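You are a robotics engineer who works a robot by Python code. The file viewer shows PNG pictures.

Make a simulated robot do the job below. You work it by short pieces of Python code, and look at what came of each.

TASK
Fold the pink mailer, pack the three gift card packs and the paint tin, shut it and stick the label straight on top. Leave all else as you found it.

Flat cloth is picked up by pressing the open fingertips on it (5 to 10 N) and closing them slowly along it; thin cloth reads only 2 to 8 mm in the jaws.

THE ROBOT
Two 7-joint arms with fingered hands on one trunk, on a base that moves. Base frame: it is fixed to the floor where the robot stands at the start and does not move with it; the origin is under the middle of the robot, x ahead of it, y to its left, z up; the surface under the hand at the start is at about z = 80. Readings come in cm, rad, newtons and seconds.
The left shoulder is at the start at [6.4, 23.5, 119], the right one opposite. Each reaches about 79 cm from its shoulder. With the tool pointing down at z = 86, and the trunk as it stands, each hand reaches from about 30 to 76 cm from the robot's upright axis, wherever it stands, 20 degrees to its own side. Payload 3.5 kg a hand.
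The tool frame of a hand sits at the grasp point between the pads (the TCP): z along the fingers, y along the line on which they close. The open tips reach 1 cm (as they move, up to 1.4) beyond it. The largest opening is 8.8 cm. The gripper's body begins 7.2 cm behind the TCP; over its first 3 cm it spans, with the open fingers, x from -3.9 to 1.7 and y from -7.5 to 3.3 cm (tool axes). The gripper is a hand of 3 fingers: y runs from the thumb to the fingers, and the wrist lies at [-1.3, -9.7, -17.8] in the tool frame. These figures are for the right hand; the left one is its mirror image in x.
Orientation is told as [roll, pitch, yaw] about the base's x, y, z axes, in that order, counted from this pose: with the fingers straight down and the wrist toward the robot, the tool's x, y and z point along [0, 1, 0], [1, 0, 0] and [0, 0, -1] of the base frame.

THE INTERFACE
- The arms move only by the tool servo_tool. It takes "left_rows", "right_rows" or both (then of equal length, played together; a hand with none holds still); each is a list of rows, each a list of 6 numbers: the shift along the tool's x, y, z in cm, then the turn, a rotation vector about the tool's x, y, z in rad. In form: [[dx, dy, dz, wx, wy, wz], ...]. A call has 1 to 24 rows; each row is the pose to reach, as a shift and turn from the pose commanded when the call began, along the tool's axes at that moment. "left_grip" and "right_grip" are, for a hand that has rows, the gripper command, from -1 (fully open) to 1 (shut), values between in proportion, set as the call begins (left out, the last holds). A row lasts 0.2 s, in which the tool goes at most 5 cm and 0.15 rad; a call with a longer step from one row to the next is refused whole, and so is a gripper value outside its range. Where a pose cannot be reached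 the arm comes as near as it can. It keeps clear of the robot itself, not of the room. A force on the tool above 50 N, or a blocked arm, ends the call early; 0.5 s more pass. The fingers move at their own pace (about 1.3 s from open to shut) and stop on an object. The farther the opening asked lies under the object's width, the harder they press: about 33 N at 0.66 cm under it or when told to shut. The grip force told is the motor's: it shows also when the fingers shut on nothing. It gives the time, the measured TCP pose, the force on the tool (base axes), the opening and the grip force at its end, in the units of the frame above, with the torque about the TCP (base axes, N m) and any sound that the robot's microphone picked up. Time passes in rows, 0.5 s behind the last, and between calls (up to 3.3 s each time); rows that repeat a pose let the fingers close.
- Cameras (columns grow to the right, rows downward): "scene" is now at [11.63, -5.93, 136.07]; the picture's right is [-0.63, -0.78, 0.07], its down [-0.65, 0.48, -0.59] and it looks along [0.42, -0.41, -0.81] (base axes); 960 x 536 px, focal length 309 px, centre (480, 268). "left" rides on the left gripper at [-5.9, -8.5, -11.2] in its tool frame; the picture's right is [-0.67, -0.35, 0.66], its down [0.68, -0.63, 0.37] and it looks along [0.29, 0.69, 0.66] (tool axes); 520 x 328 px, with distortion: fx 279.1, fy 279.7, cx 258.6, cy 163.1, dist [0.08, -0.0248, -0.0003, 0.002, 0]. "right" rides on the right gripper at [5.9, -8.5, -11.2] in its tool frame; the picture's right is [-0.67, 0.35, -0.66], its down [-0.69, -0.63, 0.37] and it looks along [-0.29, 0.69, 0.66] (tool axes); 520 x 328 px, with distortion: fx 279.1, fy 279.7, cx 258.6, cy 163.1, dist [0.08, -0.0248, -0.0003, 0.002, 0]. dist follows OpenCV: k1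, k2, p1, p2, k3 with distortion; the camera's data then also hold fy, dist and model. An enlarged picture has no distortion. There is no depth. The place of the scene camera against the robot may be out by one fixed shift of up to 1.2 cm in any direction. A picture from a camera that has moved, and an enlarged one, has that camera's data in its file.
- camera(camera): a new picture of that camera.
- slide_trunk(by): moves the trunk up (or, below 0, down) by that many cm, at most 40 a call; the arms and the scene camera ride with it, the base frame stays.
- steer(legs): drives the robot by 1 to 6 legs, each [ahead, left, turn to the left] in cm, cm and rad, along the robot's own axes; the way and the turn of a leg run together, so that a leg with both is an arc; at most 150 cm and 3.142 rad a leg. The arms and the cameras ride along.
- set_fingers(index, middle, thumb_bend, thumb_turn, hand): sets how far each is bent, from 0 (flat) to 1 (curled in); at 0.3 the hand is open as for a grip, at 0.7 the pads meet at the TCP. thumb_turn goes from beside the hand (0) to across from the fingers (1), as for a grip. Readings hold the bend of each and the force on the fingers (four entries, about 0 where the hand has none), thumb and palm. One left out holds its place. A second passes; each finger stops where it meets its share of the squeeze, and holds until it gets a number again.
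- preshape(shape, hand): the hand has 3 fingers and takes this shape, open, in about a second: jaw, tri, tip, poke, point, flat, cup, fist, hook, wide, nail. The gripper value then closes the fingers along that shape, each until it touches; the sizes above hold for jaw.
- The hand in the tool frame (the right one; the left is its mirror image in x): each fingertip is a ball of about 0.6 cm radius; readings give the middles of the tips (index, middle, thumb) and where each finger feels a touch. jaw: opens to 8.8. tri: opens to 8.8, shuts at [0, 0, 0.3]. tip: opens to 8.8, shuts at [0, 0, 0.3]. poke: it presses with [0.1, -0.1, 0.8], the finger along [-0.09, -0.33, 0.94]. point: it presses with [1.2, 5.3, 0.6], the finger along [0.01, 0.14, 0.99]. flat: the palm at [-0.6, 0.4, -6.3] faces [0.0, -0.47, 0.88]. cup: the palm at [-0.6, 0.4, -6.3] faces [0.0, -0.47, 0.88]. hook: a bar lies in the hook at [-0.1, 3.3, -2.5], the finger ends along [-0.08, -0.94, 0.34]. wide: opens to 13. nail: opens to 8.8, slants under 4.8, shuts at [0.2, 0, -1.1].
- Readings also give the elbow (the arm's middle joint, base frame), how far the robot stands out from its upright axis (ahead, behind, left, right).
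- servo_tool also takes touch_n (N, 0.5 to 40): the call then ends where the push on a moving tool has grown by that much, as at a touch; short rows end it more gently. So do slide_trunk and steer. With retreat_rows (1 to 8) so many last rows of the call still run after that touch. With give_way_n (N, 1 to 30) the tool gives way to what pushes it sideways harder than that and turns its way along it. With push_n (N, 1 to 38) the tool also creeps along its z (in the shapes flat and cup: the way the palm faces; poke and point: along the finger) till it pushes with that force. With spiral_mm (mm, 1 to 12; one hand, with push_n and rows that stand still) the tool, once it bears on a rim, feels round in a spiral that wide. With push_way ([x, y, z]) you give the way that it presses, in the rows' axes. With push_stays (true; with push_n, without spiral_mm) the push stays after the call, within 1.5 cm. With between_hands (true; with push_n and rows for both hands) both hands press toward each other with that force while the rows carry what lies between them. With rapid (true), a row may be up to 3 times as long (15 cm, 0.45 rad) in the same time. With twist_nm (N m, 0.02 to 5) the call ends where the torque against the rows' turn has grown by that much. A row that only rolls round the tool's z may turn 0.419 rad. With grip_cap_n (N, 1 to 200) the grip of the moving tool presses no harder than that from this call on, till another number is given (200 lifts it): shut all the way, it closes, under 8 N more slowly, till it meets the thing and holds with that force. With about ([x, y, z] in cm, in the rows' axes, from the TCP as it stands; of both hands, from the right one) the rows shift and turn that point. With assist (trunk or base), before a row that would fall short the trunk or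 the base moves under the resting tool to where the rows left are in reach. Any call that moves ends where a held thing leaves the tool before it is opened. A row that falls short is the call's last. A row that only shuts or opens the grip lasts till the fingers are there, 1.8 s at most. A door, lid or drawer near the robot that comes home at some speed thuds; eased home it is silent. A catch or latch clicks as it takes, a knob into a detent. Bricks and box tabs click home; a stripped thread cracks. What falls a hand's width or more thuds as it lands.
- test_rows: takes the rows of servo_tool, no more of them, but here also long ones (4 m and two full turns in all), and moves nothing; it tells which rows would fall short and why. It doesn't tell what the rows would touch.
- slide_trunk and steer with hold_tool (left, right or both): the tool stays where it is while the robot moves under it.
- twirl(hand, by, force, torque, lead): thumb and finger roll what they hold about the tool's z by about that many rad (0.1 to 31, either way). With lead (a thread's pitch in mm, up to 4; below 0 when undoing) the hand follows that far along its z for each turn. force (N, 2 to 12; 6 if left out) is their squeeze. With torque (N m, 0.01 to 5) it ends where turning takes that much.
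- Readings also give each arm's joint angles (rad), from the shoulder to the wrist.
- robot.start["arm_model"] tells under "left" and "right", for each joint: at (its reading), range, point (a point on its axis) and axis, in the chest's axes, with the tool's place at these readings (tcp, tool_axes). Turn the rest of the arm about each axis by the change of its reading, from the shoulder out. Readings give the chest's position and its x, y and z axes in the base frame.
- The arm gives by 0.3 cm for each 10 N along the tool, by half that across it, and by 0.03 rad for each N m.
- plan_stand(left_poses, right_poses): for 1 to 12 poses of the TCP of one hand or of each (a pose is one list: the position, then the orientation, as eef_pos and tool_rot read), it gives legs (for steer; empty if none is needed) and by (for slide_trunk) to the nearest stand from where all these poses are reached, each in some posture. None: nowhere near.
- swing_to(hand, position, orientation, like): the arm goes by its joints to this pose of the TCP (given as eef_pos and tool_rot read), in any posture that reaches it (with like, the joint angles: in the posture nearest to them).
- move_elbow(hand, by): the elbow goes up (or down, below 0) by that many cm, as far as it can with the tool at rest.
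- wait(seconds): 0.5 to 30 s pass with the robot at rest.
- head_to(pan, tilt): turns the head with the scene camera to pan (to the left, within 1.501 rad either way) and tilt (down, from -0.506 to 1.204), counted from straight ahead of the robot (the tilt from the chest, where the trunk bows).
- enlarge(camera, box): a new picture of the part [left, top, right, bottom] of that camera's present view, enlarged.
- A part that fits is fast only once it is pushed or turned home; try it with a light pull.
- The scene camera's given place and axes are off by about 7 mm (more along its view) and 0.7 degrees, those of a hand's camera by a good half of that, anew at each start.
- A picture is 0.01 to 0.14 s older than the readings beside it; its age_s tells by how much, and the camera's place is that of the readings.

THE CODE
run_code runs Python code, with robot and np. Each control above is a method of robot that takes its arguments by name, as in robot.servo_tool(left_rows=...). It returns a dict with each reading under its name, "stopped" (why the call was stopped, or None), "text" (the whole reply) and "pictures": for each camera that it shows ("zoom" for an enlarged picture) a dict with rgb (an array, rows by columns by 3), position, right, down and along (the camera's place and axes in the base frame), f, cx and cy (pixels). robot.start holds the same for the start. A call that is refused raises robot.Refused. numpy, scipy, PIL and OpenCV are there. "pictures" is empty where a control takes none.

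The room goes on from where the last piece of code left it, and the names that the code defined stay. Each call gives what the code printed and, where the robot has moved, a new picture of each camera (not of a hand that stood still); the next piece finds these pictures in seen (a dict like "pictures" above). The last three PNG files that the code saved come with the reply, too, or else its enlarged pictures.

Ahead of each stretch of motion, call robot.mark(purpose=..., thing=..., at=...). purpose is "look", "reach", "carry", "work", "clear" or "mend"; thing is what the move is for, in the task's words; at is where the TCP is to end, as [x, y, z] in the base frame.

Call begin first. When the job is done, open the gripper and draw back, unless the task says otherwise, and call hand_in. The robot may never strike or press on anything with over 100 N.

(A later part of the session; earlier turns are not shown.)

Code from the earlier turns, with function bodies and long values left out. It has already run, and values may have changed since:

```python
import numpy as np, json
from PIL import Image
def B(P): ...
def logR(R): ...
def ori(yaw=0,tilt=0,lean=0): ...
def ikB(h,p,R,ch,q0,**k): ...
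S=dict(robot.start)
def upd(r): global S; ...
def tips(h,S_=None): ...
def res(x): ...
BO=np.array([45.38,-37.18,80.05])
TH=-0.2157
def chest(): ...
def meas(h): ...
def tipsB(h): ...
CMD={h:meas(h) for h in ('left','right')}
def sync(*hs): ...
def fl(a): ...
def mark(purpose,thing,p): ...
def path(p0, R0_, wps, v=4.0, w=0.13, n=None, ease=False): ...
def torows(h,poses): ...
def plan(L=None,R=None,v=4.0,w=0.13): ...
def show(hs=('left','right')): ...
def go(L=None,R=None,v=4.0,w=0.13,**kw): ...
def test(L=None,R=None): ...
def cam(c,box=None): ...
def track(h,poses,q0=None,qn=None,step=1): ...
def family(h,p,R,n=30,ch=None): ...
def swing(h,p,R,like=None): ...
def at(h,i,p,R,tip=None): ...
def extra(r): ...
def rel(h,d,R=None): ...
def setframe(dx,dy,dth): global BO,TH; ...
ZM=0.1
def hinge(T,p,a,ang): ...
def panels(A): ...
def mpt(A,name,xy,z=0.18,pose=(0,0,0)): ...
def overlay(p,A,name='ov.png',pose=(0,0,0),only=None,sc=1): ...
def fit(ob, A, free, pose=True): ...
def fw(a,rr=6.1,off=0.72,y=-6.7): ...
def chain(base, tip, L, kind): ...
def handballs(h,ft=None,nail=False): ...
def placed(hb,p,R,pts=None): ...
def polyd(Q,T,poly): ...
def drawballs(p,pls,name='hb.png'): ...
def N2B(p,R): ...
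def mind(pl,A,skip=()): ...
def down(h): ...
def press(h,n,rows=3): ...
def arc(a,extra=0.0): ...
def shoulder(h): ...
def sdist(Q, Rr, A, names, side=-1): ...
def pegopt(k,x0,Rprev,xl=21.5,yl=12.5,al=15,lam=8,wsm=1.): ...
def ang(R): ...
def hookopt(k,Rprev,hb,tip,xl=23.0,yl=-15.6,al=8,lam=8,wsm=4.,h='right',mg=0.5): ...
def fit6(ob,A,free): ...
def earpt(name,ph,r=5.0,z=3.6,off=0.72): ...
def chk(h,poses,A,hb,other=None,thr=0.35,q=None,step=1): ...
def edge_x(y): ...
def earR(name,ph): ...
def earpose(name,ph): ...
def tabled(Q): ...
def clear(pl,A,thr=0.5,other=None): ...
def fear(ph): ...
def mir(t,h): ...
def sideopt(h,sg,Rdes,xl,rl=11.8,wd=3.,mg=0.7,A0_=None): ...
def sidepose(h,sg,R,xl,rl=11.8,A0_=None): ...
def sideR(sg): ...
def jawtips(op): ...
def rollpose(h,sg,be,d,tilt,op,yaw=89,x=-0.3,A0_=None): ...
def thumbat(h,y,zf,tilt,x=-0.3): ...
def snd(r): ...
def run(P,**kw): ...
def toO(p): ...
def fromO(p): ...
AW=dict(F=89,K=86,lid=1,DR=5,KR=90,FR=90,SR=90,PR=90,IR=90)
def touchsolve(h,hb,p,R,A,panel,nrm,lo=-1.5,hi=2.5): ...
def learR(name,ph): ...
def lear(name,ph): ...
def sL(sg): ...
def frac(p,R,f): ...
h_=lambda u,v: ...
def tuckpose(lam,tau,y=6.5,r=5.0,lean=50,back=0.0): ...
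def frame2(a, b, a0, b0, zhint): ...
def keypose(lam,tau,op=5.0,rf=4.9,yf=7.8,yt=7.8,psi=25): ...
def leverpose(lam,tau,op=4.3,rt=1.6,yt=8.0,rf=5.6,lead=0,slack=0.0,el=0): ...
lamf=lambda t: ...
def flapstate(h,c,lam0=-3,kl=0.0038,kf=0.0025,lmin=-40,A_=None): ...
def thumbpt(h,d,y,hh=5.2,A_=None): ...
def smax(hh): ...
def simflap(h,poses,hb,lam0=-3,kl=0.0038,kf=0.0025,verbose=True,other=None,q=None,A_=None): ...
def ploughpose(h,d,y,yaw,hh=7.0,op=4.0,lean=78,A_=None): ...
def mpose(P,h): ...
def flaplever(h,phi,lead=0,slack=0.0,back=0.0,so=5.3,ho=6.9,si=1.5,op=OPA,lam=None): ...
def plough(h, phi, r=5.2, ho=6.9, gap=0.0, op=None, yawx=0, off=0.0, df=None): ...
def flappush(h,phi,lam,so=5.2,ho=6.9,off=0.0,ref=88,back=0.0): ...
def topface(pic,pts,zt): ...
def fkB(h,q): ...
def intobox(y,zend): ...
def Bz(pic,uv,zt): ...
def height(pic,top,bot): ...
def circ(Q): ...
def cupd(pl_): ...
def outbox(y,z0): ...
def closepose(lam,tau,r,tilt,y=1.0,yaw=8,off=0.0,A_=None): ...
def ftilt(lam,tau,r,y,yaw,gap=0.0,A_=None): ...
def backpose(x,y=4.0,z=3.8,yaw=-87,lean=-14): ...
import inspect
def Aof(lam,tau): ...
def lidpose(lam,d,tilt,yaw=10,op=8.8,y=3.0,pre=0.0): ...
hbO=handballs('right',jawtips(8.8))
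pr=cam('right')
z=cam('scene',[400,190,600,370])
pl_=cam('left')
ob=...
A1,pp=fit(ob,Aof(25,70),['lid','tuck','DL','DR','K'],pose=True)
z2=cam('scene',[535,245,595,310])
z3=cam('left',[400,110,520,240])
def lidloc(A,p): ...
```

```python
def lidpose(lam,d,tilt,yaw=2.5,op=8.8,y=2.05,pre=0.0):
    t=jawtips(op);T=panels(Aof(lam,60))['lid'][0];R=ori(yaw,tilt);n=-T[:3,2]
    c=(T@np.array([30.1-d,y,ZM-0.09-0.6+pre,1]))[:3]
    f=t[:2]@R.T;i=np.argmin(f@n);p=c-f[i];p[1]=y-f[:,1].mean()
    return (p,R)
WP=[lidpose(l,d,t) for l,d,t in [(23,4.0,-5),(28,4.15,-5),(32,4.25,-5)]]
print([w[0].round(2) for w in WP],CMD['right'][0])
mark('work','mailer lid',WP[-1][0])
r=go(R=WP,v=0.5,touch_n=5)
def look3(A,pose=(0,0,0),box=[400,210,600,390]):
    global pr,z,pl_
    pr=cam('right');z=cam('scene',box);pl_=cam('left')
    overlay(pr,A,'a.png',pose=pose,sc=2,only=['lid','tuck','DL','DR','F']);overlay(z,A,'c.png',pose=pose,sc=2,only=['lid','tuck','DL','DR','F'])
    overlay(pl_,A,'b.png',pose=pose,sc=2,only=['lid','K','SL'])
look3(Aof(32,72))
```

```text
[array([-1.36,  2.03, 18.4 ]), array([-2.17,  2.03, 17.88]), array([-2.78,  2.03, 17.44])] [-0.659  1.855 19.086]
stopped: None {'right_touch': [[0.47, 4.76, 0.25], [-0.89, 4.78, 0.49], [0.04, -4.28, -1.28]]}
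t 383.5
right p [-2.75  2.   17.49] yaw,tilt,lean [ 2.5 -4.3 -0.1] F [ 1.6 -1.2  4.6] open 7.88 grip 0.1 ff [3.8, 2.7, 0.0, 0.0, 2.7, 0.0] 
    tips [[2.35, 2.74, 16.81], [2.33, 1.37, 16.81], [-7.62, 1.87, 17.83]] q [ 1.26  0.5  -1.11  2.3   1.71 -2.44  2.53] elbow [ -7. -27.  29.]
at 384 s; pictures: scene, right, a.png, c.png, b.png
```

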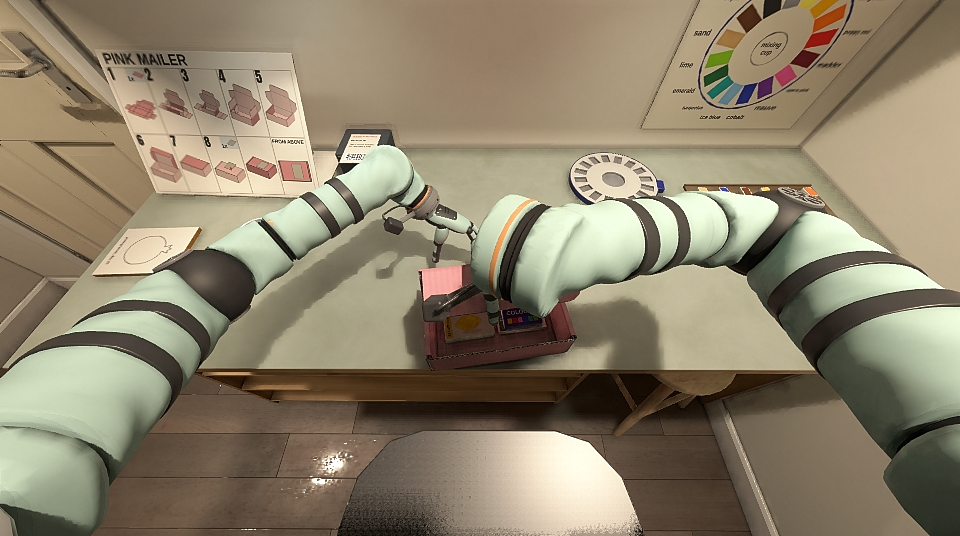

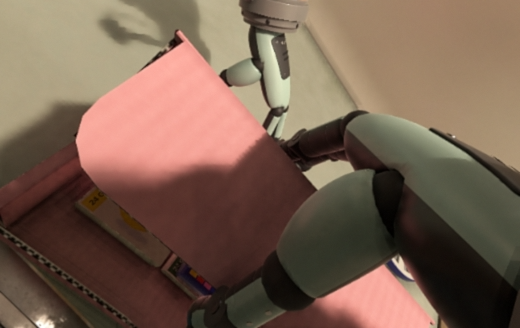

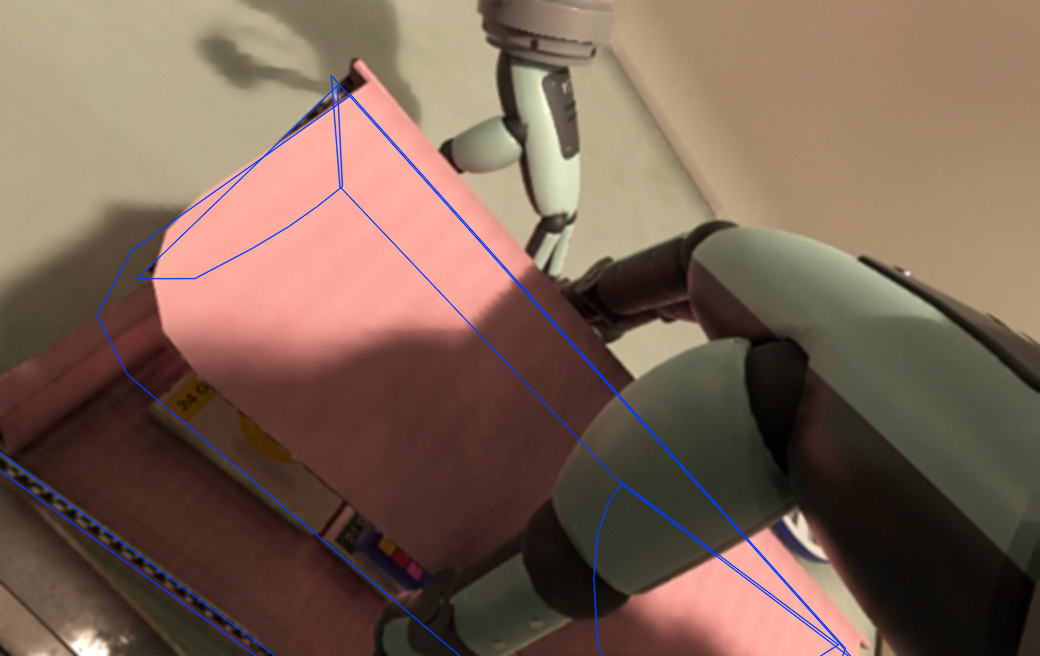

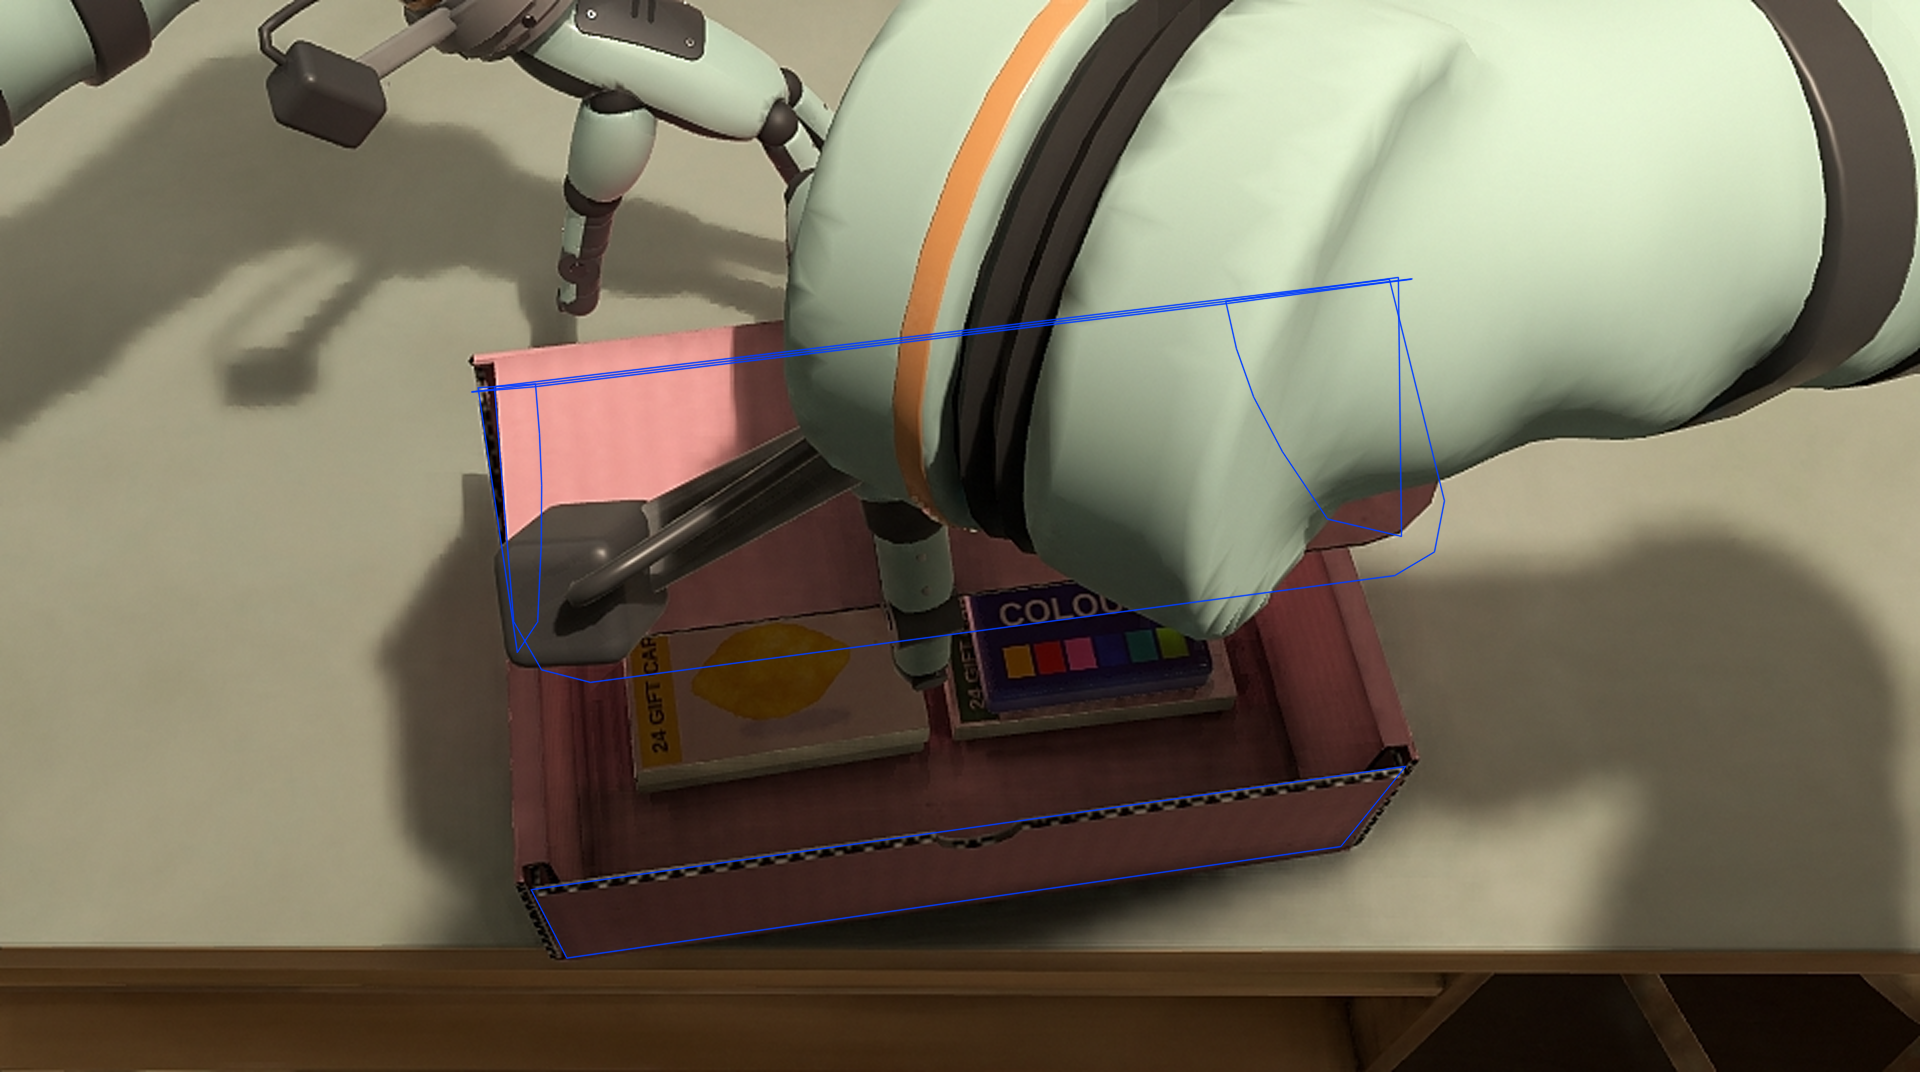

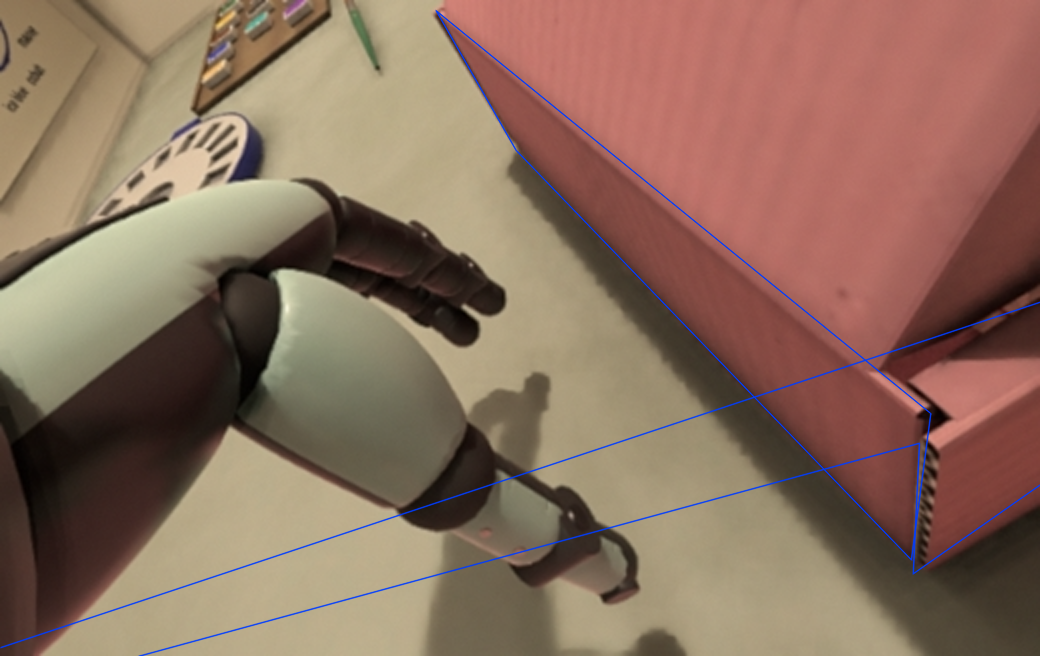

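```python
print({k:v for k,v in S.items() if k.startswith('right') and ('bend' in k or 'finger' in k)})
mark('work','mailer lid',lidpose(49,4.6,-6)[0])
r=upd(robot.set_fingers(thumb_bend=0.17,hand='right'));print(r['stopped'],extra(r));show(['right'])
WP=[lidpose(l,d,t) for l,d,t in [(37,4.35,-5),(43,4.5,-5.5),(49,4.6,-6)]]
bs=(np.array([8.72,4.2,3.8]),ori(-87,0,-14))
r=go(L=[(bs[0],bs[1],0.7)],R=WP,v=0.5,touch_n=6)
look3(Aof(49,68))
```

```text
{'right_bend': [0.29, 0.29, 0.38, 0.97], 'right_finger forces': [3.8, 2.7, 0.0, 0.0, 2.7, 0.0], 'right_fingertips': [[0.52, 5.16, 0.29], [-0.85, 5.08, 0.3], [0.08, -4.89, 0.03]]}
None {'left_mean force': [0.0, 0.25, -0.24], 'right_mean force': [1.45, -0.72, 2.73], 'right_touch': [[0.68, 4.79, 0.39], [-0.86, 4.82, 0.48], None]}
right p [-2.65  2.04 17.24] yaw,tilt,lean [ 2.4 -4.8 -0.1] F [ 1.4 -0.5  2. ] open 9.91 grip 1.1 ff [1.0, 1.3, 0.0, 0.0, 0.0, 0.1] 
    tips [[2.5, 2.74, 16.71], [2.57, 1.32, 16.58], [-8.77, 1.69, 18.16]] q [ 1.26  0.5  -1.11  2.29  1.71 -2.44  2.53] elbow [ -7. -27.  29.]
stopped: None {'left_touch': [None, None, [-0.51, -4.61, 0.43]], 'right_touch': [[0.49, 4.91, 0.47], [-0.94, 4.98, 0.56], None]}
t 387.0
left p [8.75 4.1  3.73] yaw,tilt,lean [-86.6  -0.1 -14. ] F [0.5 0.  0.3] open 7.66 grip 0.1 ff [0.0, 0.0, 0.0, 0.1, 0.5, 0.0] 
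    tips [[8.46, -0.33, 3.5], [9.81, -0.29, 3.05], [8.4, 8.58, 3.45]] q [ 0.93  0.61 -0.9   1.48  1.89 -1.32 -0.14] elbow [-3. 38. 22.]
right p [-5.03  2.11 15.26] yaw,tilt,lean [ 2.6 -5.9 -0.1] F [0.4 1.2 2.8] open 10.0 grip 1.7 ff [1.2, 1.2, 0.0, 0.1, 0.1, 0.0] 
    tips [[0.1, 2.83, 14.63], [0.17, 1.4, 14.51], [-11.2, 1.77, 16.45]] q [ 1.28  0.52 -1.21  2.35  1.67 -2.38  2.59] elbow [ -8. -27.  30.]
at 387 s; pictures: scene, right, left, a.png, c.png, b.png
```

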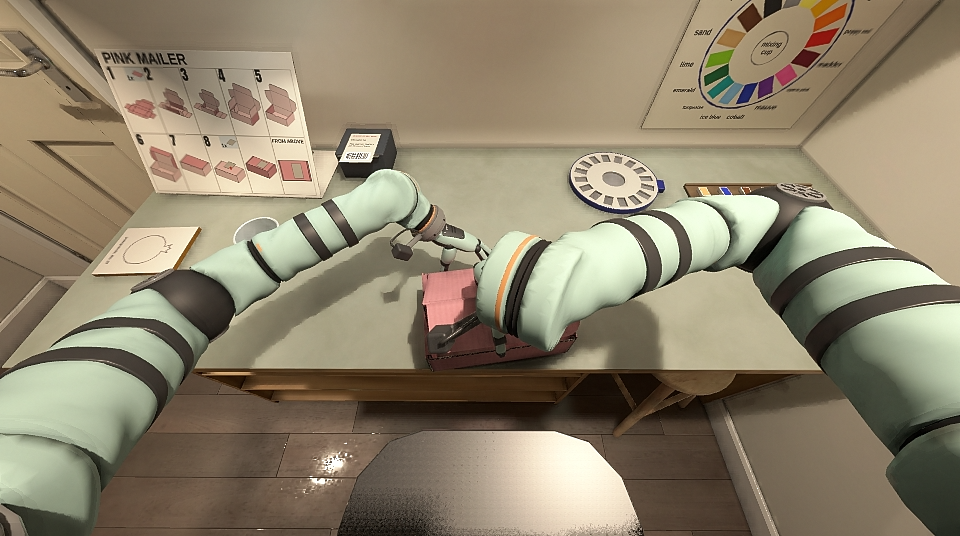

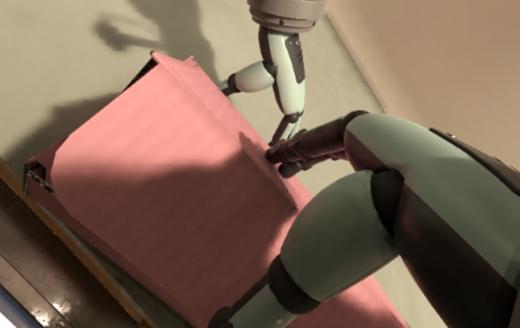

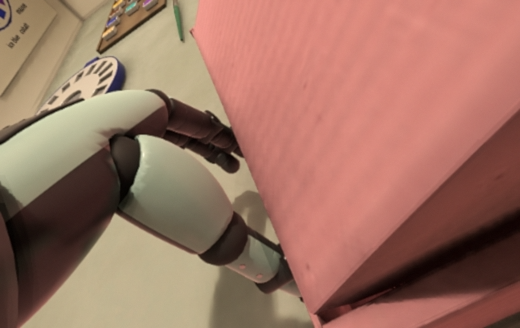

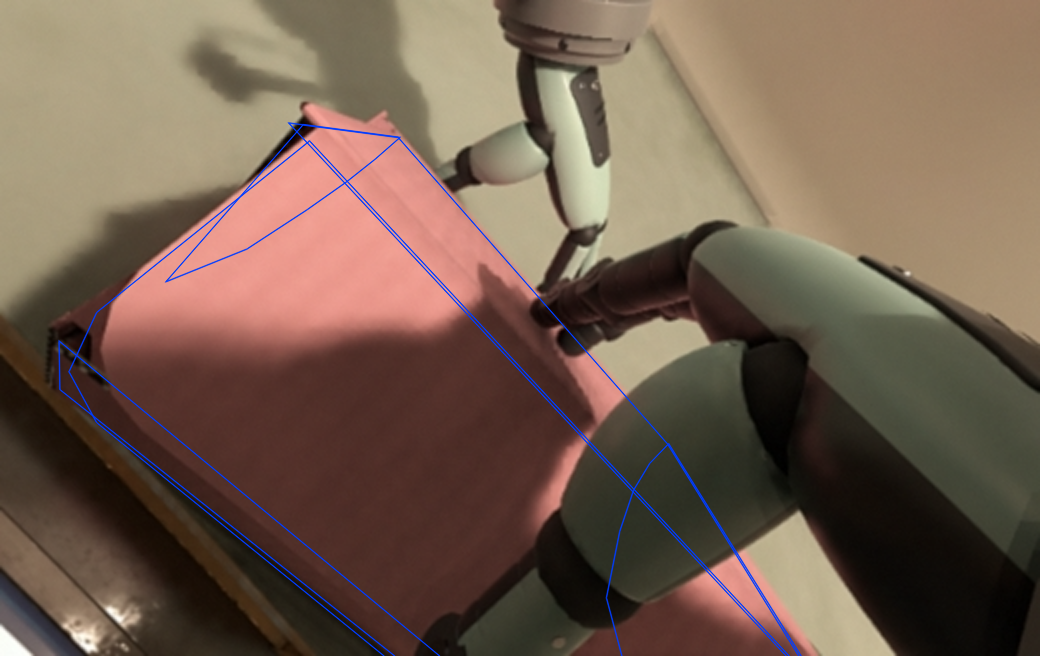

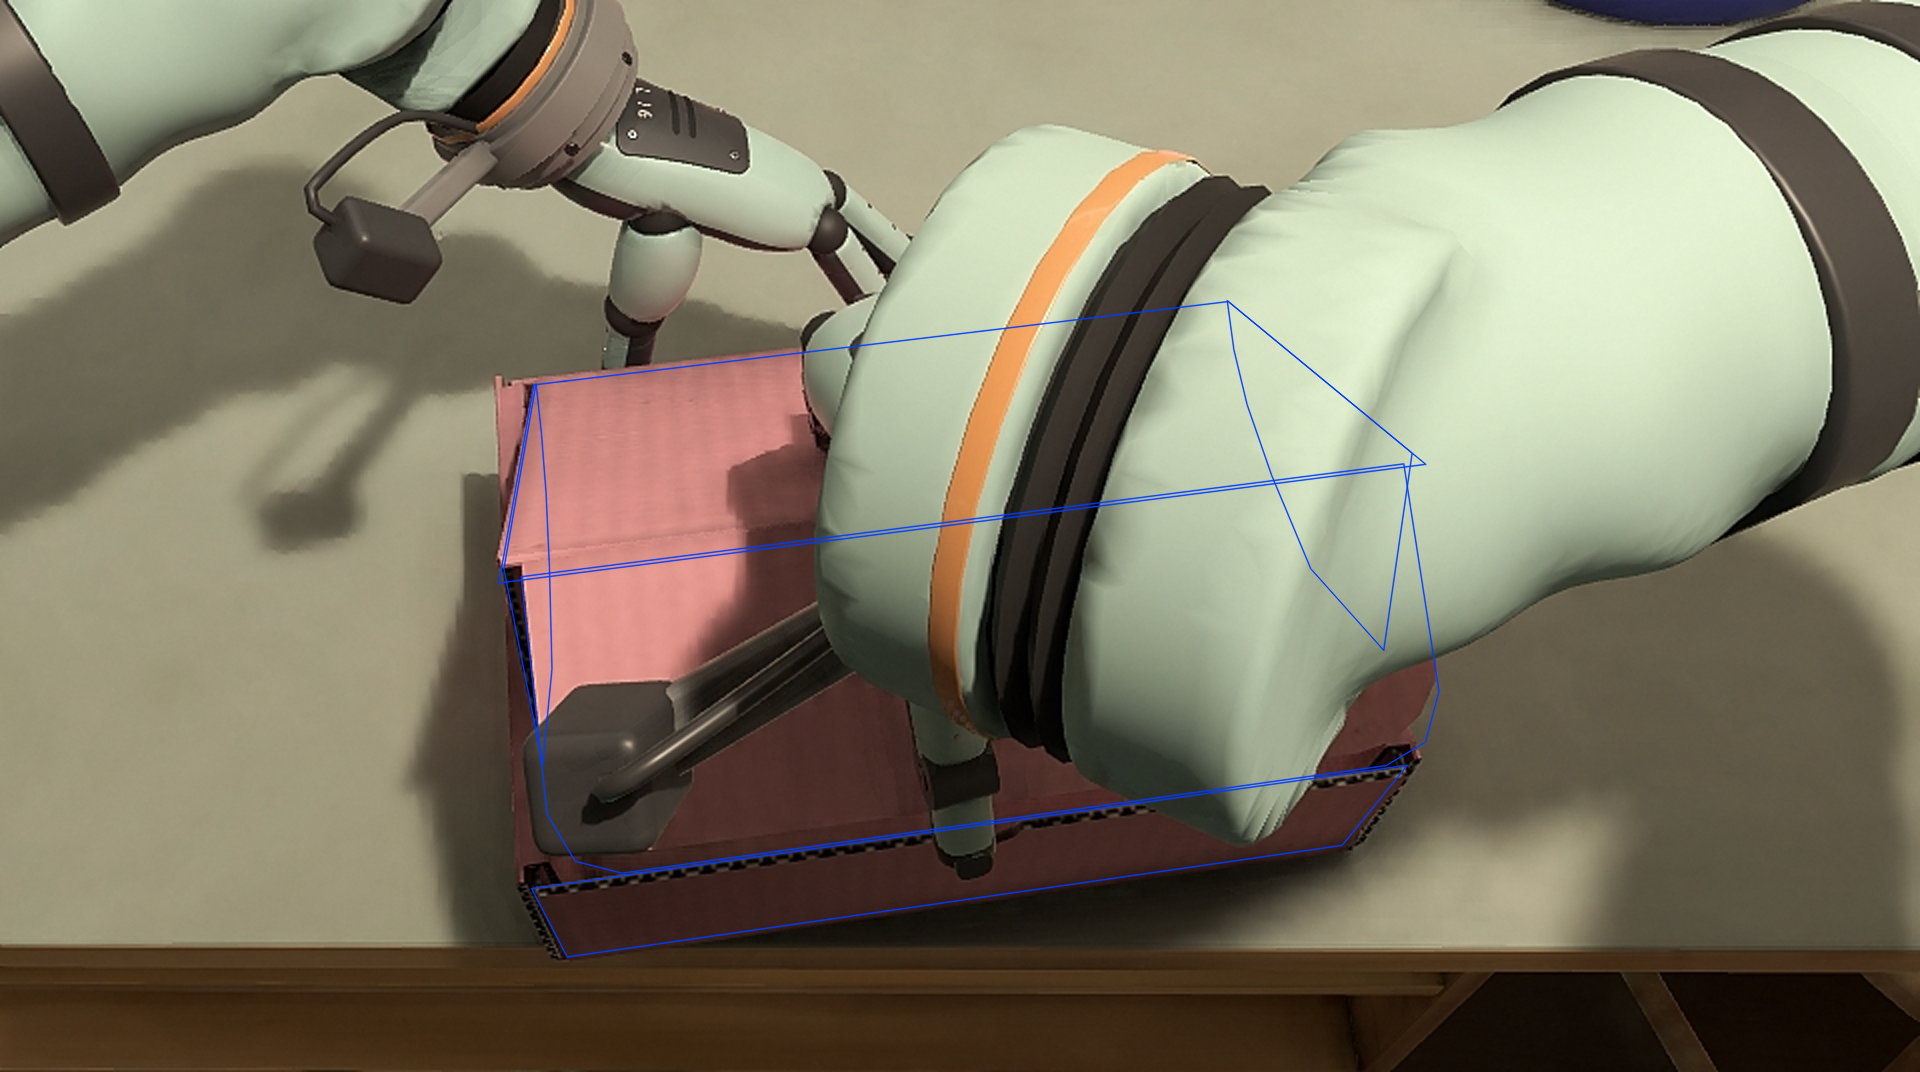

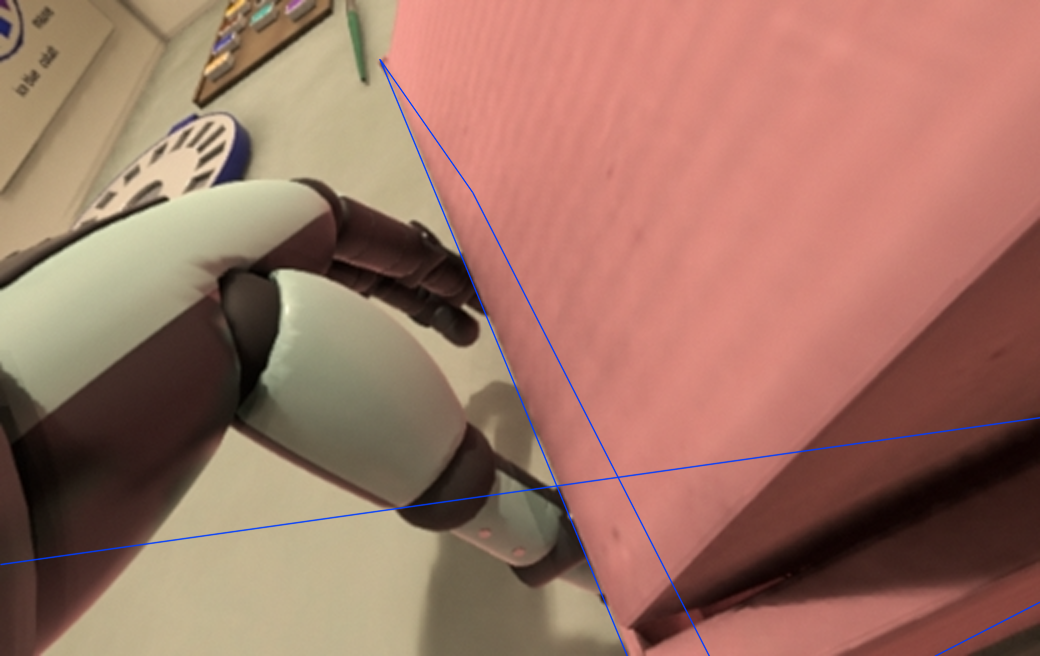

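```python
from scipy.optimize import brentq
def twopose(lam,tau,d,op,yaw=2.5,y=2.05):
    T=panels(Aof(lam,tau))['tuck'][0];t=jawtips(op)
    def th(tl):
        p,R=lidpose(lam,d,tl,yaw,op,y);L=(p+R@t[2]-T[:3,3])@T[:3,:3];return L
    tl=brentq(lambda x:ZM-0.09-0.62-th(x)[2],-25,50)
    p,R=lidpose(lam,d,tl,yaw,op,y);return (p,R),round(tl,1),round(th(tl)[0]-30.1,2)
print([lidloc(Aof(48,67),t) for t in tipsB('right')])
q=np.array(S['right_joint angles'])
for lam,tau,op in [(48,70,7.1),(49,80,7.1),(50,89,7.1),(50,89,5.6),(52,100,5.6),(54,108,5.6),(58,108,5.6),(62,108,5.6),(66,108,5.6),(69,108,5.6),(72,108,5.6)]:
    (p,R),tl,rr=twopose(lam,tau,4.6,op);q,e,pts=ikB('right',p,R,chest(),q,it=20);A=Aof(lam,tau)
    print(lam,tau,op,'tilt',tl,'r',rr,p.round(2),'edge',mpt(A,'tuck',(36.9,0),z=0.0).round(2),q.round(2),round(e,2),clear(placed(handballs('right',jawtips(op)),p,R,pts),A,0.4))
print(mpt(A,'F',(-15.05,0),z=0.19))
```

```text
[array([4.75, 2.83, 0.56]), array([4.88, 1.4 , 0.5 ]), array([-5.04,  1.77, -5.39])]
48 70 7.1 tilt -5.4 r 4.53 [-4.02  2.07 15.38] edge [-9.89  0.   13.95] [ 1.24  0.52 -1.18  2.32  1.63 -2.37  2.53] 0.0 [('lid', 'i2', -0.0), ('lid', 'm2', 0.0), ('tuck', 't2', -0.0)]
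49 80 7.1 tilt 2.8 r 5.03 [-4.2   2.06 14.66] edge [-9.33  0.   12.67] [ 1.21  0.5  -1.27  2.38  1.47 -2.45  2.61] 0.0 [('lid', 'i2', -0.0), ('lid', 'm2', 0.0), ('tuck', 't2', -0.0)]
50 89 7.1 tilt 11.2 r 5.6 [-4.28  2.07 13.92] edge [-8.66  0.   11.62] [ 1.16  0.48 -1.37  2.42  1.29 -2.54  2.69] 0.0 [('lid', 'i2', 0.0), ('lid', 'm2', 0.0), ('tuck', 't2', -0.0)]
50 89 5.6 tilt -0.5 r 3.47 [-3.56  2.1  14.79] edge [-8.66  0.   11.62] [ 1.21  0.51 -1.22  2.34  1.51 -2.4   2.54] 0.0 [('lid', 'i2', 0.0), ('lid', 'm2', 0.1), ('tuck', 't2', 0.0)]
52 100 5.6 tilt 11.6 r 4.28 [-3.79  2.1  13.81] edge [-7.69  0.   10.35] [ 1.15  0.48 -1.36  2.41  1.25 -2.51  2.65] 0.0 [('lid', 'i2', 0.0), ('lid', 'm2', 0.1), ('tuck', 't2', -0.0)]
54 108 5.6 tilt 22.4 r 5.0 [-3.88  2.1  12.91] edge [-6.9   0.    9.48] [ 1.06  0.46 -1.49  2.42  0.94 -2.58  2.65] 0.0 [('lid', 'i2', 0.0), ('lid', 'm2', 0.1), ('tuck', 't2', 0.0)]
58 108 5.6 tilt 26.4 r 5.01 [-4.23  2.11 12.1 ] edge [-7.    0.    8.47] [ 1.02  0.45 -1.55  2.4   0.78 -2.57  2.63] 0.0 [('lid', 'i2', 0.0), ('lid', 'm2', 0.1), ('tuck', 't2', 0.0)]
62 108 5.6 tilt 30.4 r 5.01 [-4.52  2.11 11.27] edge [-7.03  0.    7.45] [ 0.98  0.44 -1.62  2.38  0.63 -2.55  2.62] 0.0 [('lid', 'i2', -0.0), ('lid', 'm2', 0.1), ('tuck', 't2', 0.0)]
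66 108 5.6 tilt 34.4 r 5.01 [-4.76  2.12 10.42] edge [-7.    0.    6.44] [ 0.96  0.44 -1.68  2.34  0.5  -2.54  2.63] 0.0 [('F', 't2', 0.3), ('lid', 'i2', 0.0), ('lid', 'm2', 0.1), ('tuck', 't2', 0.0)]
69 108 5.6 tilt 37.4 r 5.01 [-4.89  2.12  9.77] edge [-6.92  0.    5.68] [ 0.94  0.43 -1.73  2.31  0.4  -2.53  2.63] 0.0 [('F', 't2', -0.3), ('lid', 'i2', 0.0), ('lid', 'm2', 0.1), ('tuck', 't2', 0.0)]
72 108 5.6 tilt 40.4 r 5.01 [-5.    2.12  9.12] edge [-6.81  0.    4.93] [ 0.93  0.42 -1.77  2.27  0.32 -2.52  2.65] 0.0 [('F', 't2', -0.7), ('lid', 'i2', 0.0), ('lid', 'm2', 0.1), ('tuck', 't2', 0.0)]
[-7.956  0.     7.446]
at 387 s; pictures: none, as the robot has not moved
```

```python
WA=[twopose(l,t,4.7,7.1)[0] for l,t in [(48,71),(49,80),(50,89)]]
WB=[twopose(l,t,4.7,5.5)[0] for l,t in [(51,94),(52,100),(54,107),(58,107)]]
WC_=[twopose(l,t,4.7,5.5)[0] for l,t in [(62,107),(66.5,107)]]
test(R=WA+WB+WC_)
mark('work','mailer tuck flap',WC_[-1][0])
r=go(R=WA,v=0.7,w=0.06,right_grip=1-7.1/4.4,touch_n=9)
look3(Aof(50,89))
```

```text
every row is in reach
right fingertips at the last pose, as now bent (base frame): [[33.7, -33.2, 93.0], [33.7, -34.6, 92.9], [23.5, -33.5, 87.6]]
stopped: None {'left_touch': [None, None, [-0.52, -4.54, 0.4]], 'right_touch': [[0.4, 3.96, 0.69], None, [-0.05, -3.42, 0.65]]}
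t 388.9
right p [-4.19  2.03 13.89] yaw,tilt,lean [ 2.7  9.7 -0.2] F [-1.6 -0.7  2. ] open 7.56 grip 5.2 ff [1.1, 0.1, 0.0, 0.1, 2.0, 0.0] 
    tips [[0.2, 2.75, 14.27], [0.36, 1.3, 14.25], [-7.99, 1.83, 12.98]] q [ 1.21  0.48 -1.38  2.41  1.34 -2.52  2.71] elbow [ -8. -27.  27.]
at 389 s; pictures: scene, right, a.png, c.png, b.png
```

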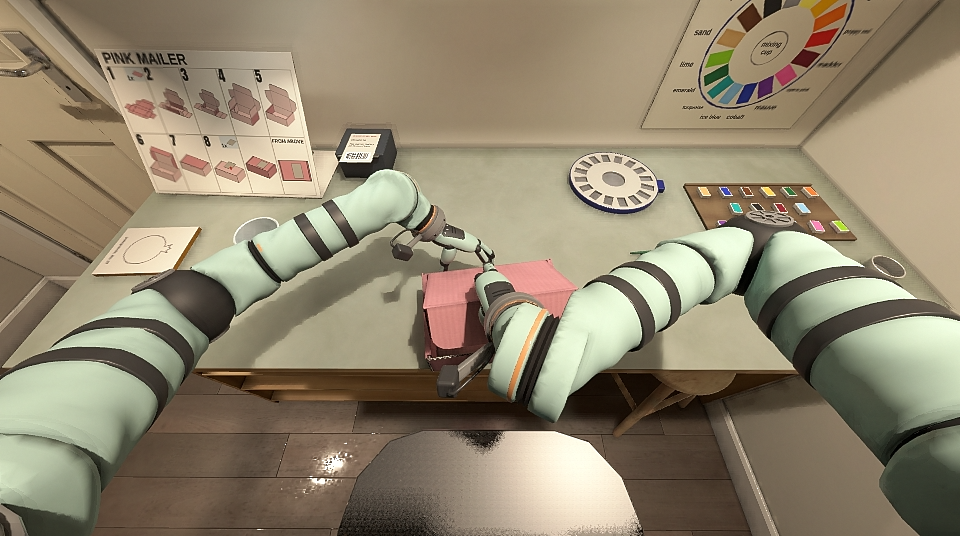

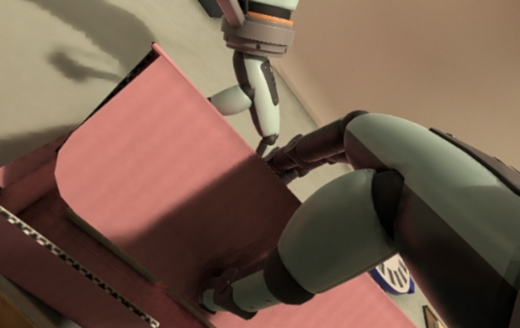

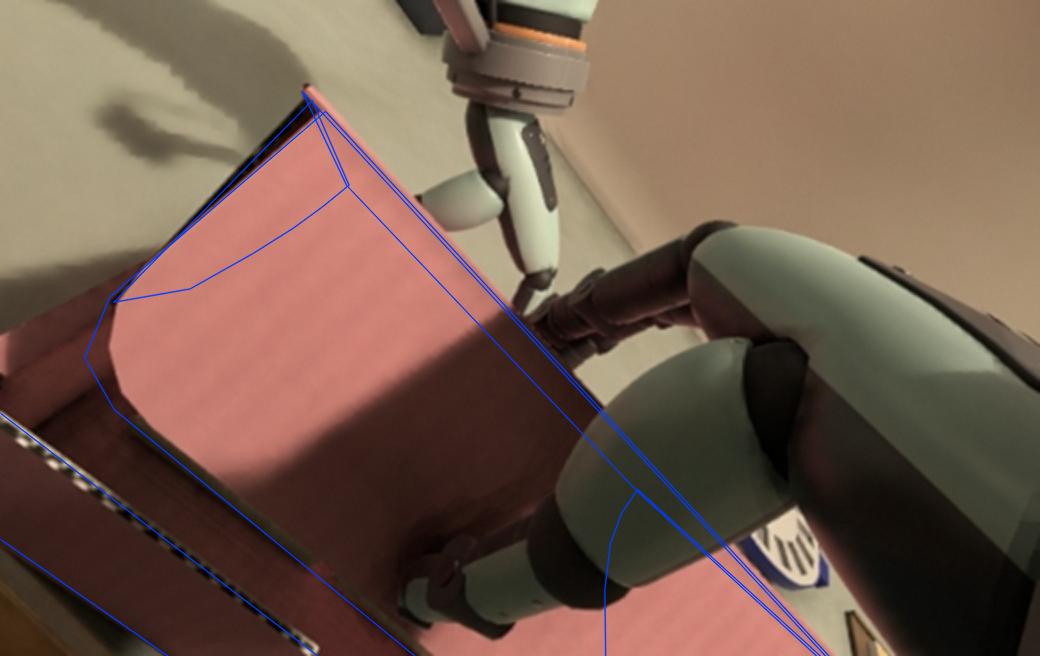

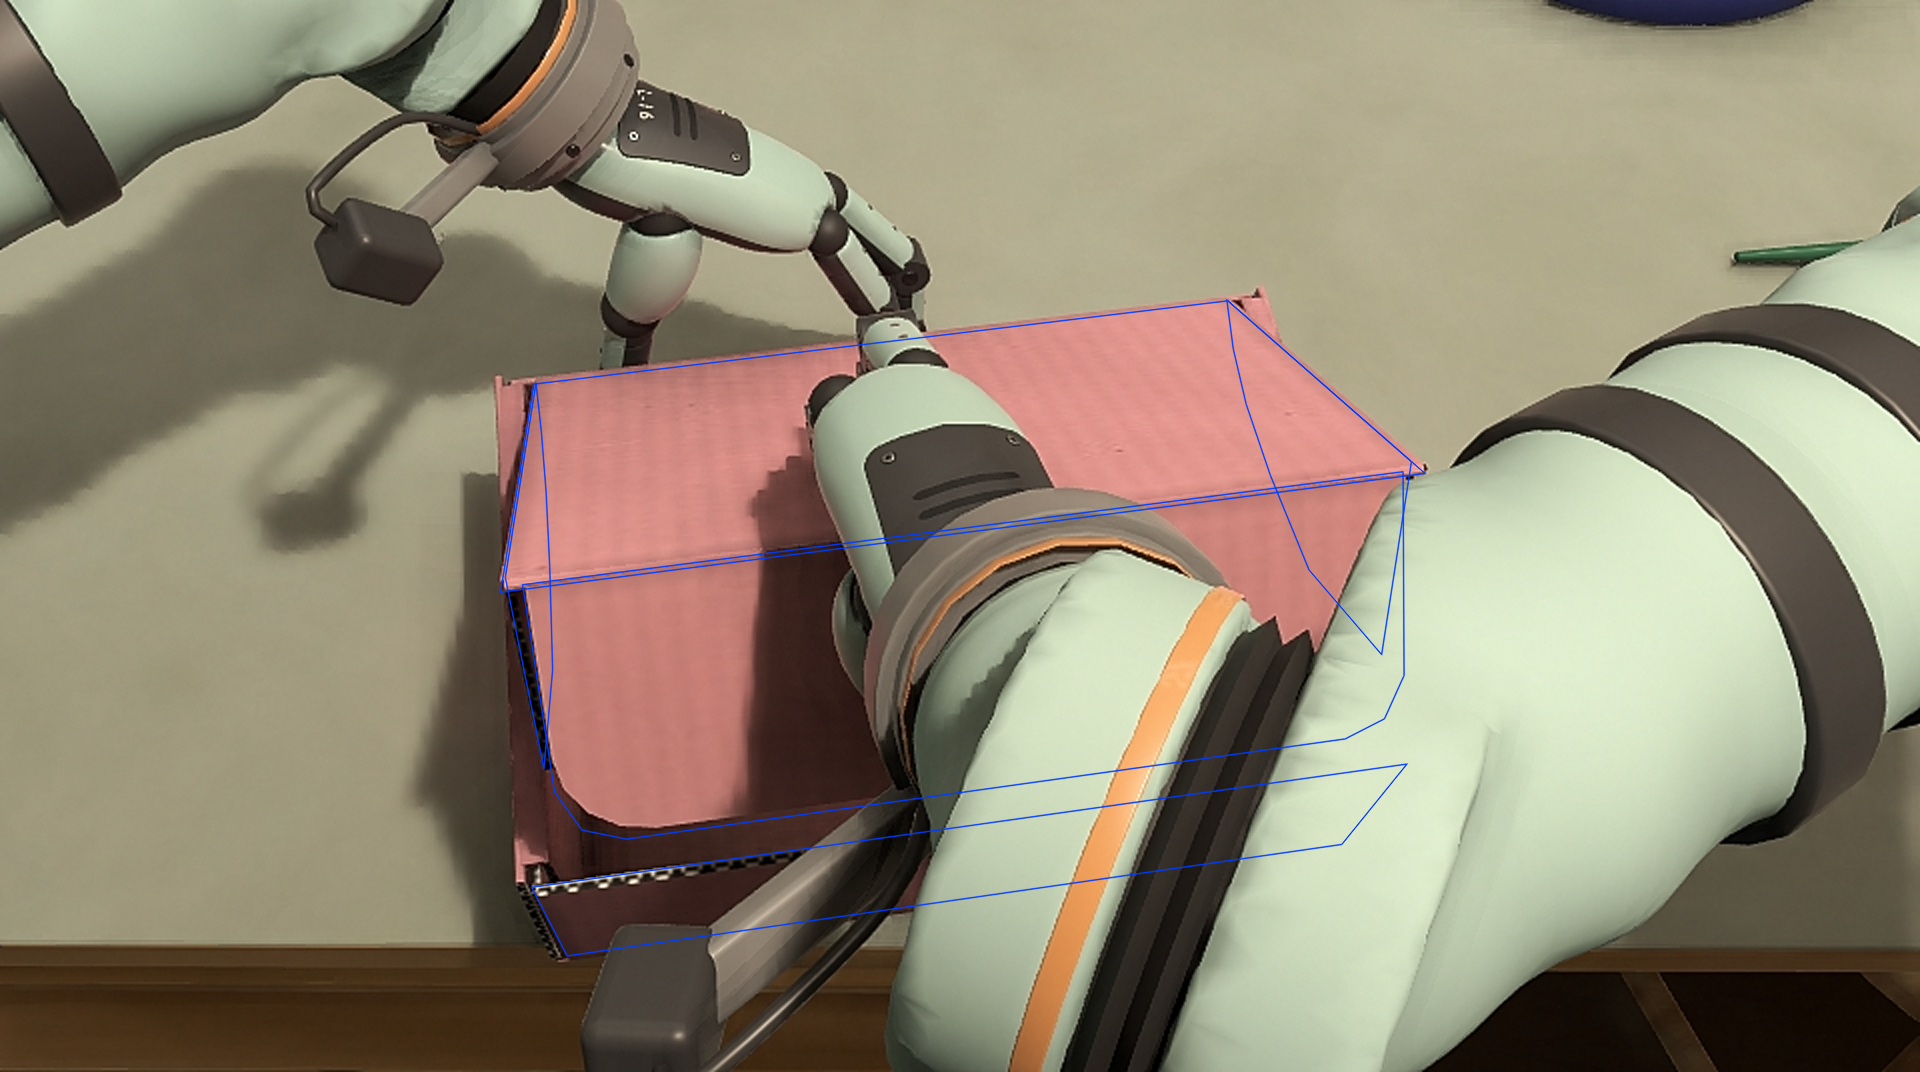

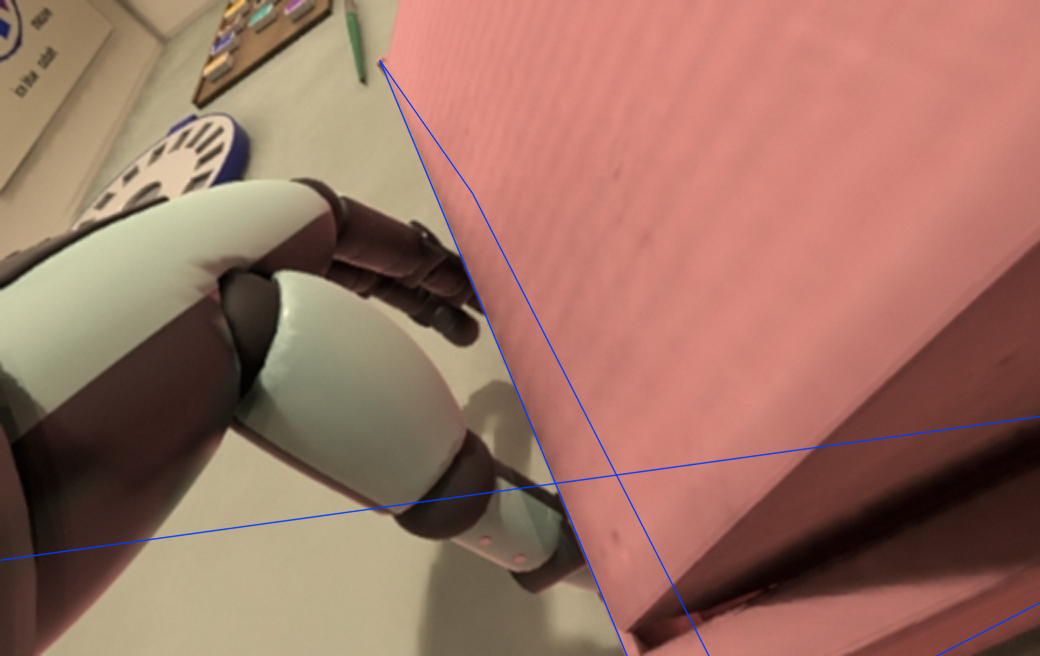

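```python
r=go(R=WB,v=0.7,w=0.07,right_grip=1-5.5/4.4,touch_n=9)
look3(Aof(58,107))
```

```text
stopped: stopped in row 7 (right hand): the held thing left the tool; the commanded pose is now the measured one {'left_touch': [None, None, [-0.58, -4.54, 0.35]], 'right_touch': [[0.46, 3.55, 0.65], None, [-0.11, -2.94, 0.59]]}
t 390.8
right p [-3.66  2.11 13.46] yaw,tilt,lean [ 2.6 14.2 -0.2] F [-1.7 -0.1  1.3] open 6.43 grip 5.1 ff [1.2, 0.1, 0.1, 0.0, 2.9, 0.0] 
    tips [[0.03, 2.78, 14.07], [0.36, 1.44, 14.02], [-6.92, 1.93, 12.36]] q [ 1.18  0.48 -1.42  2.41  1.21 -2.53  2.69] elbow [ -9. -27.  26.]
at 391 s; pictures: scene, right, a.png, c.png, b.png
```

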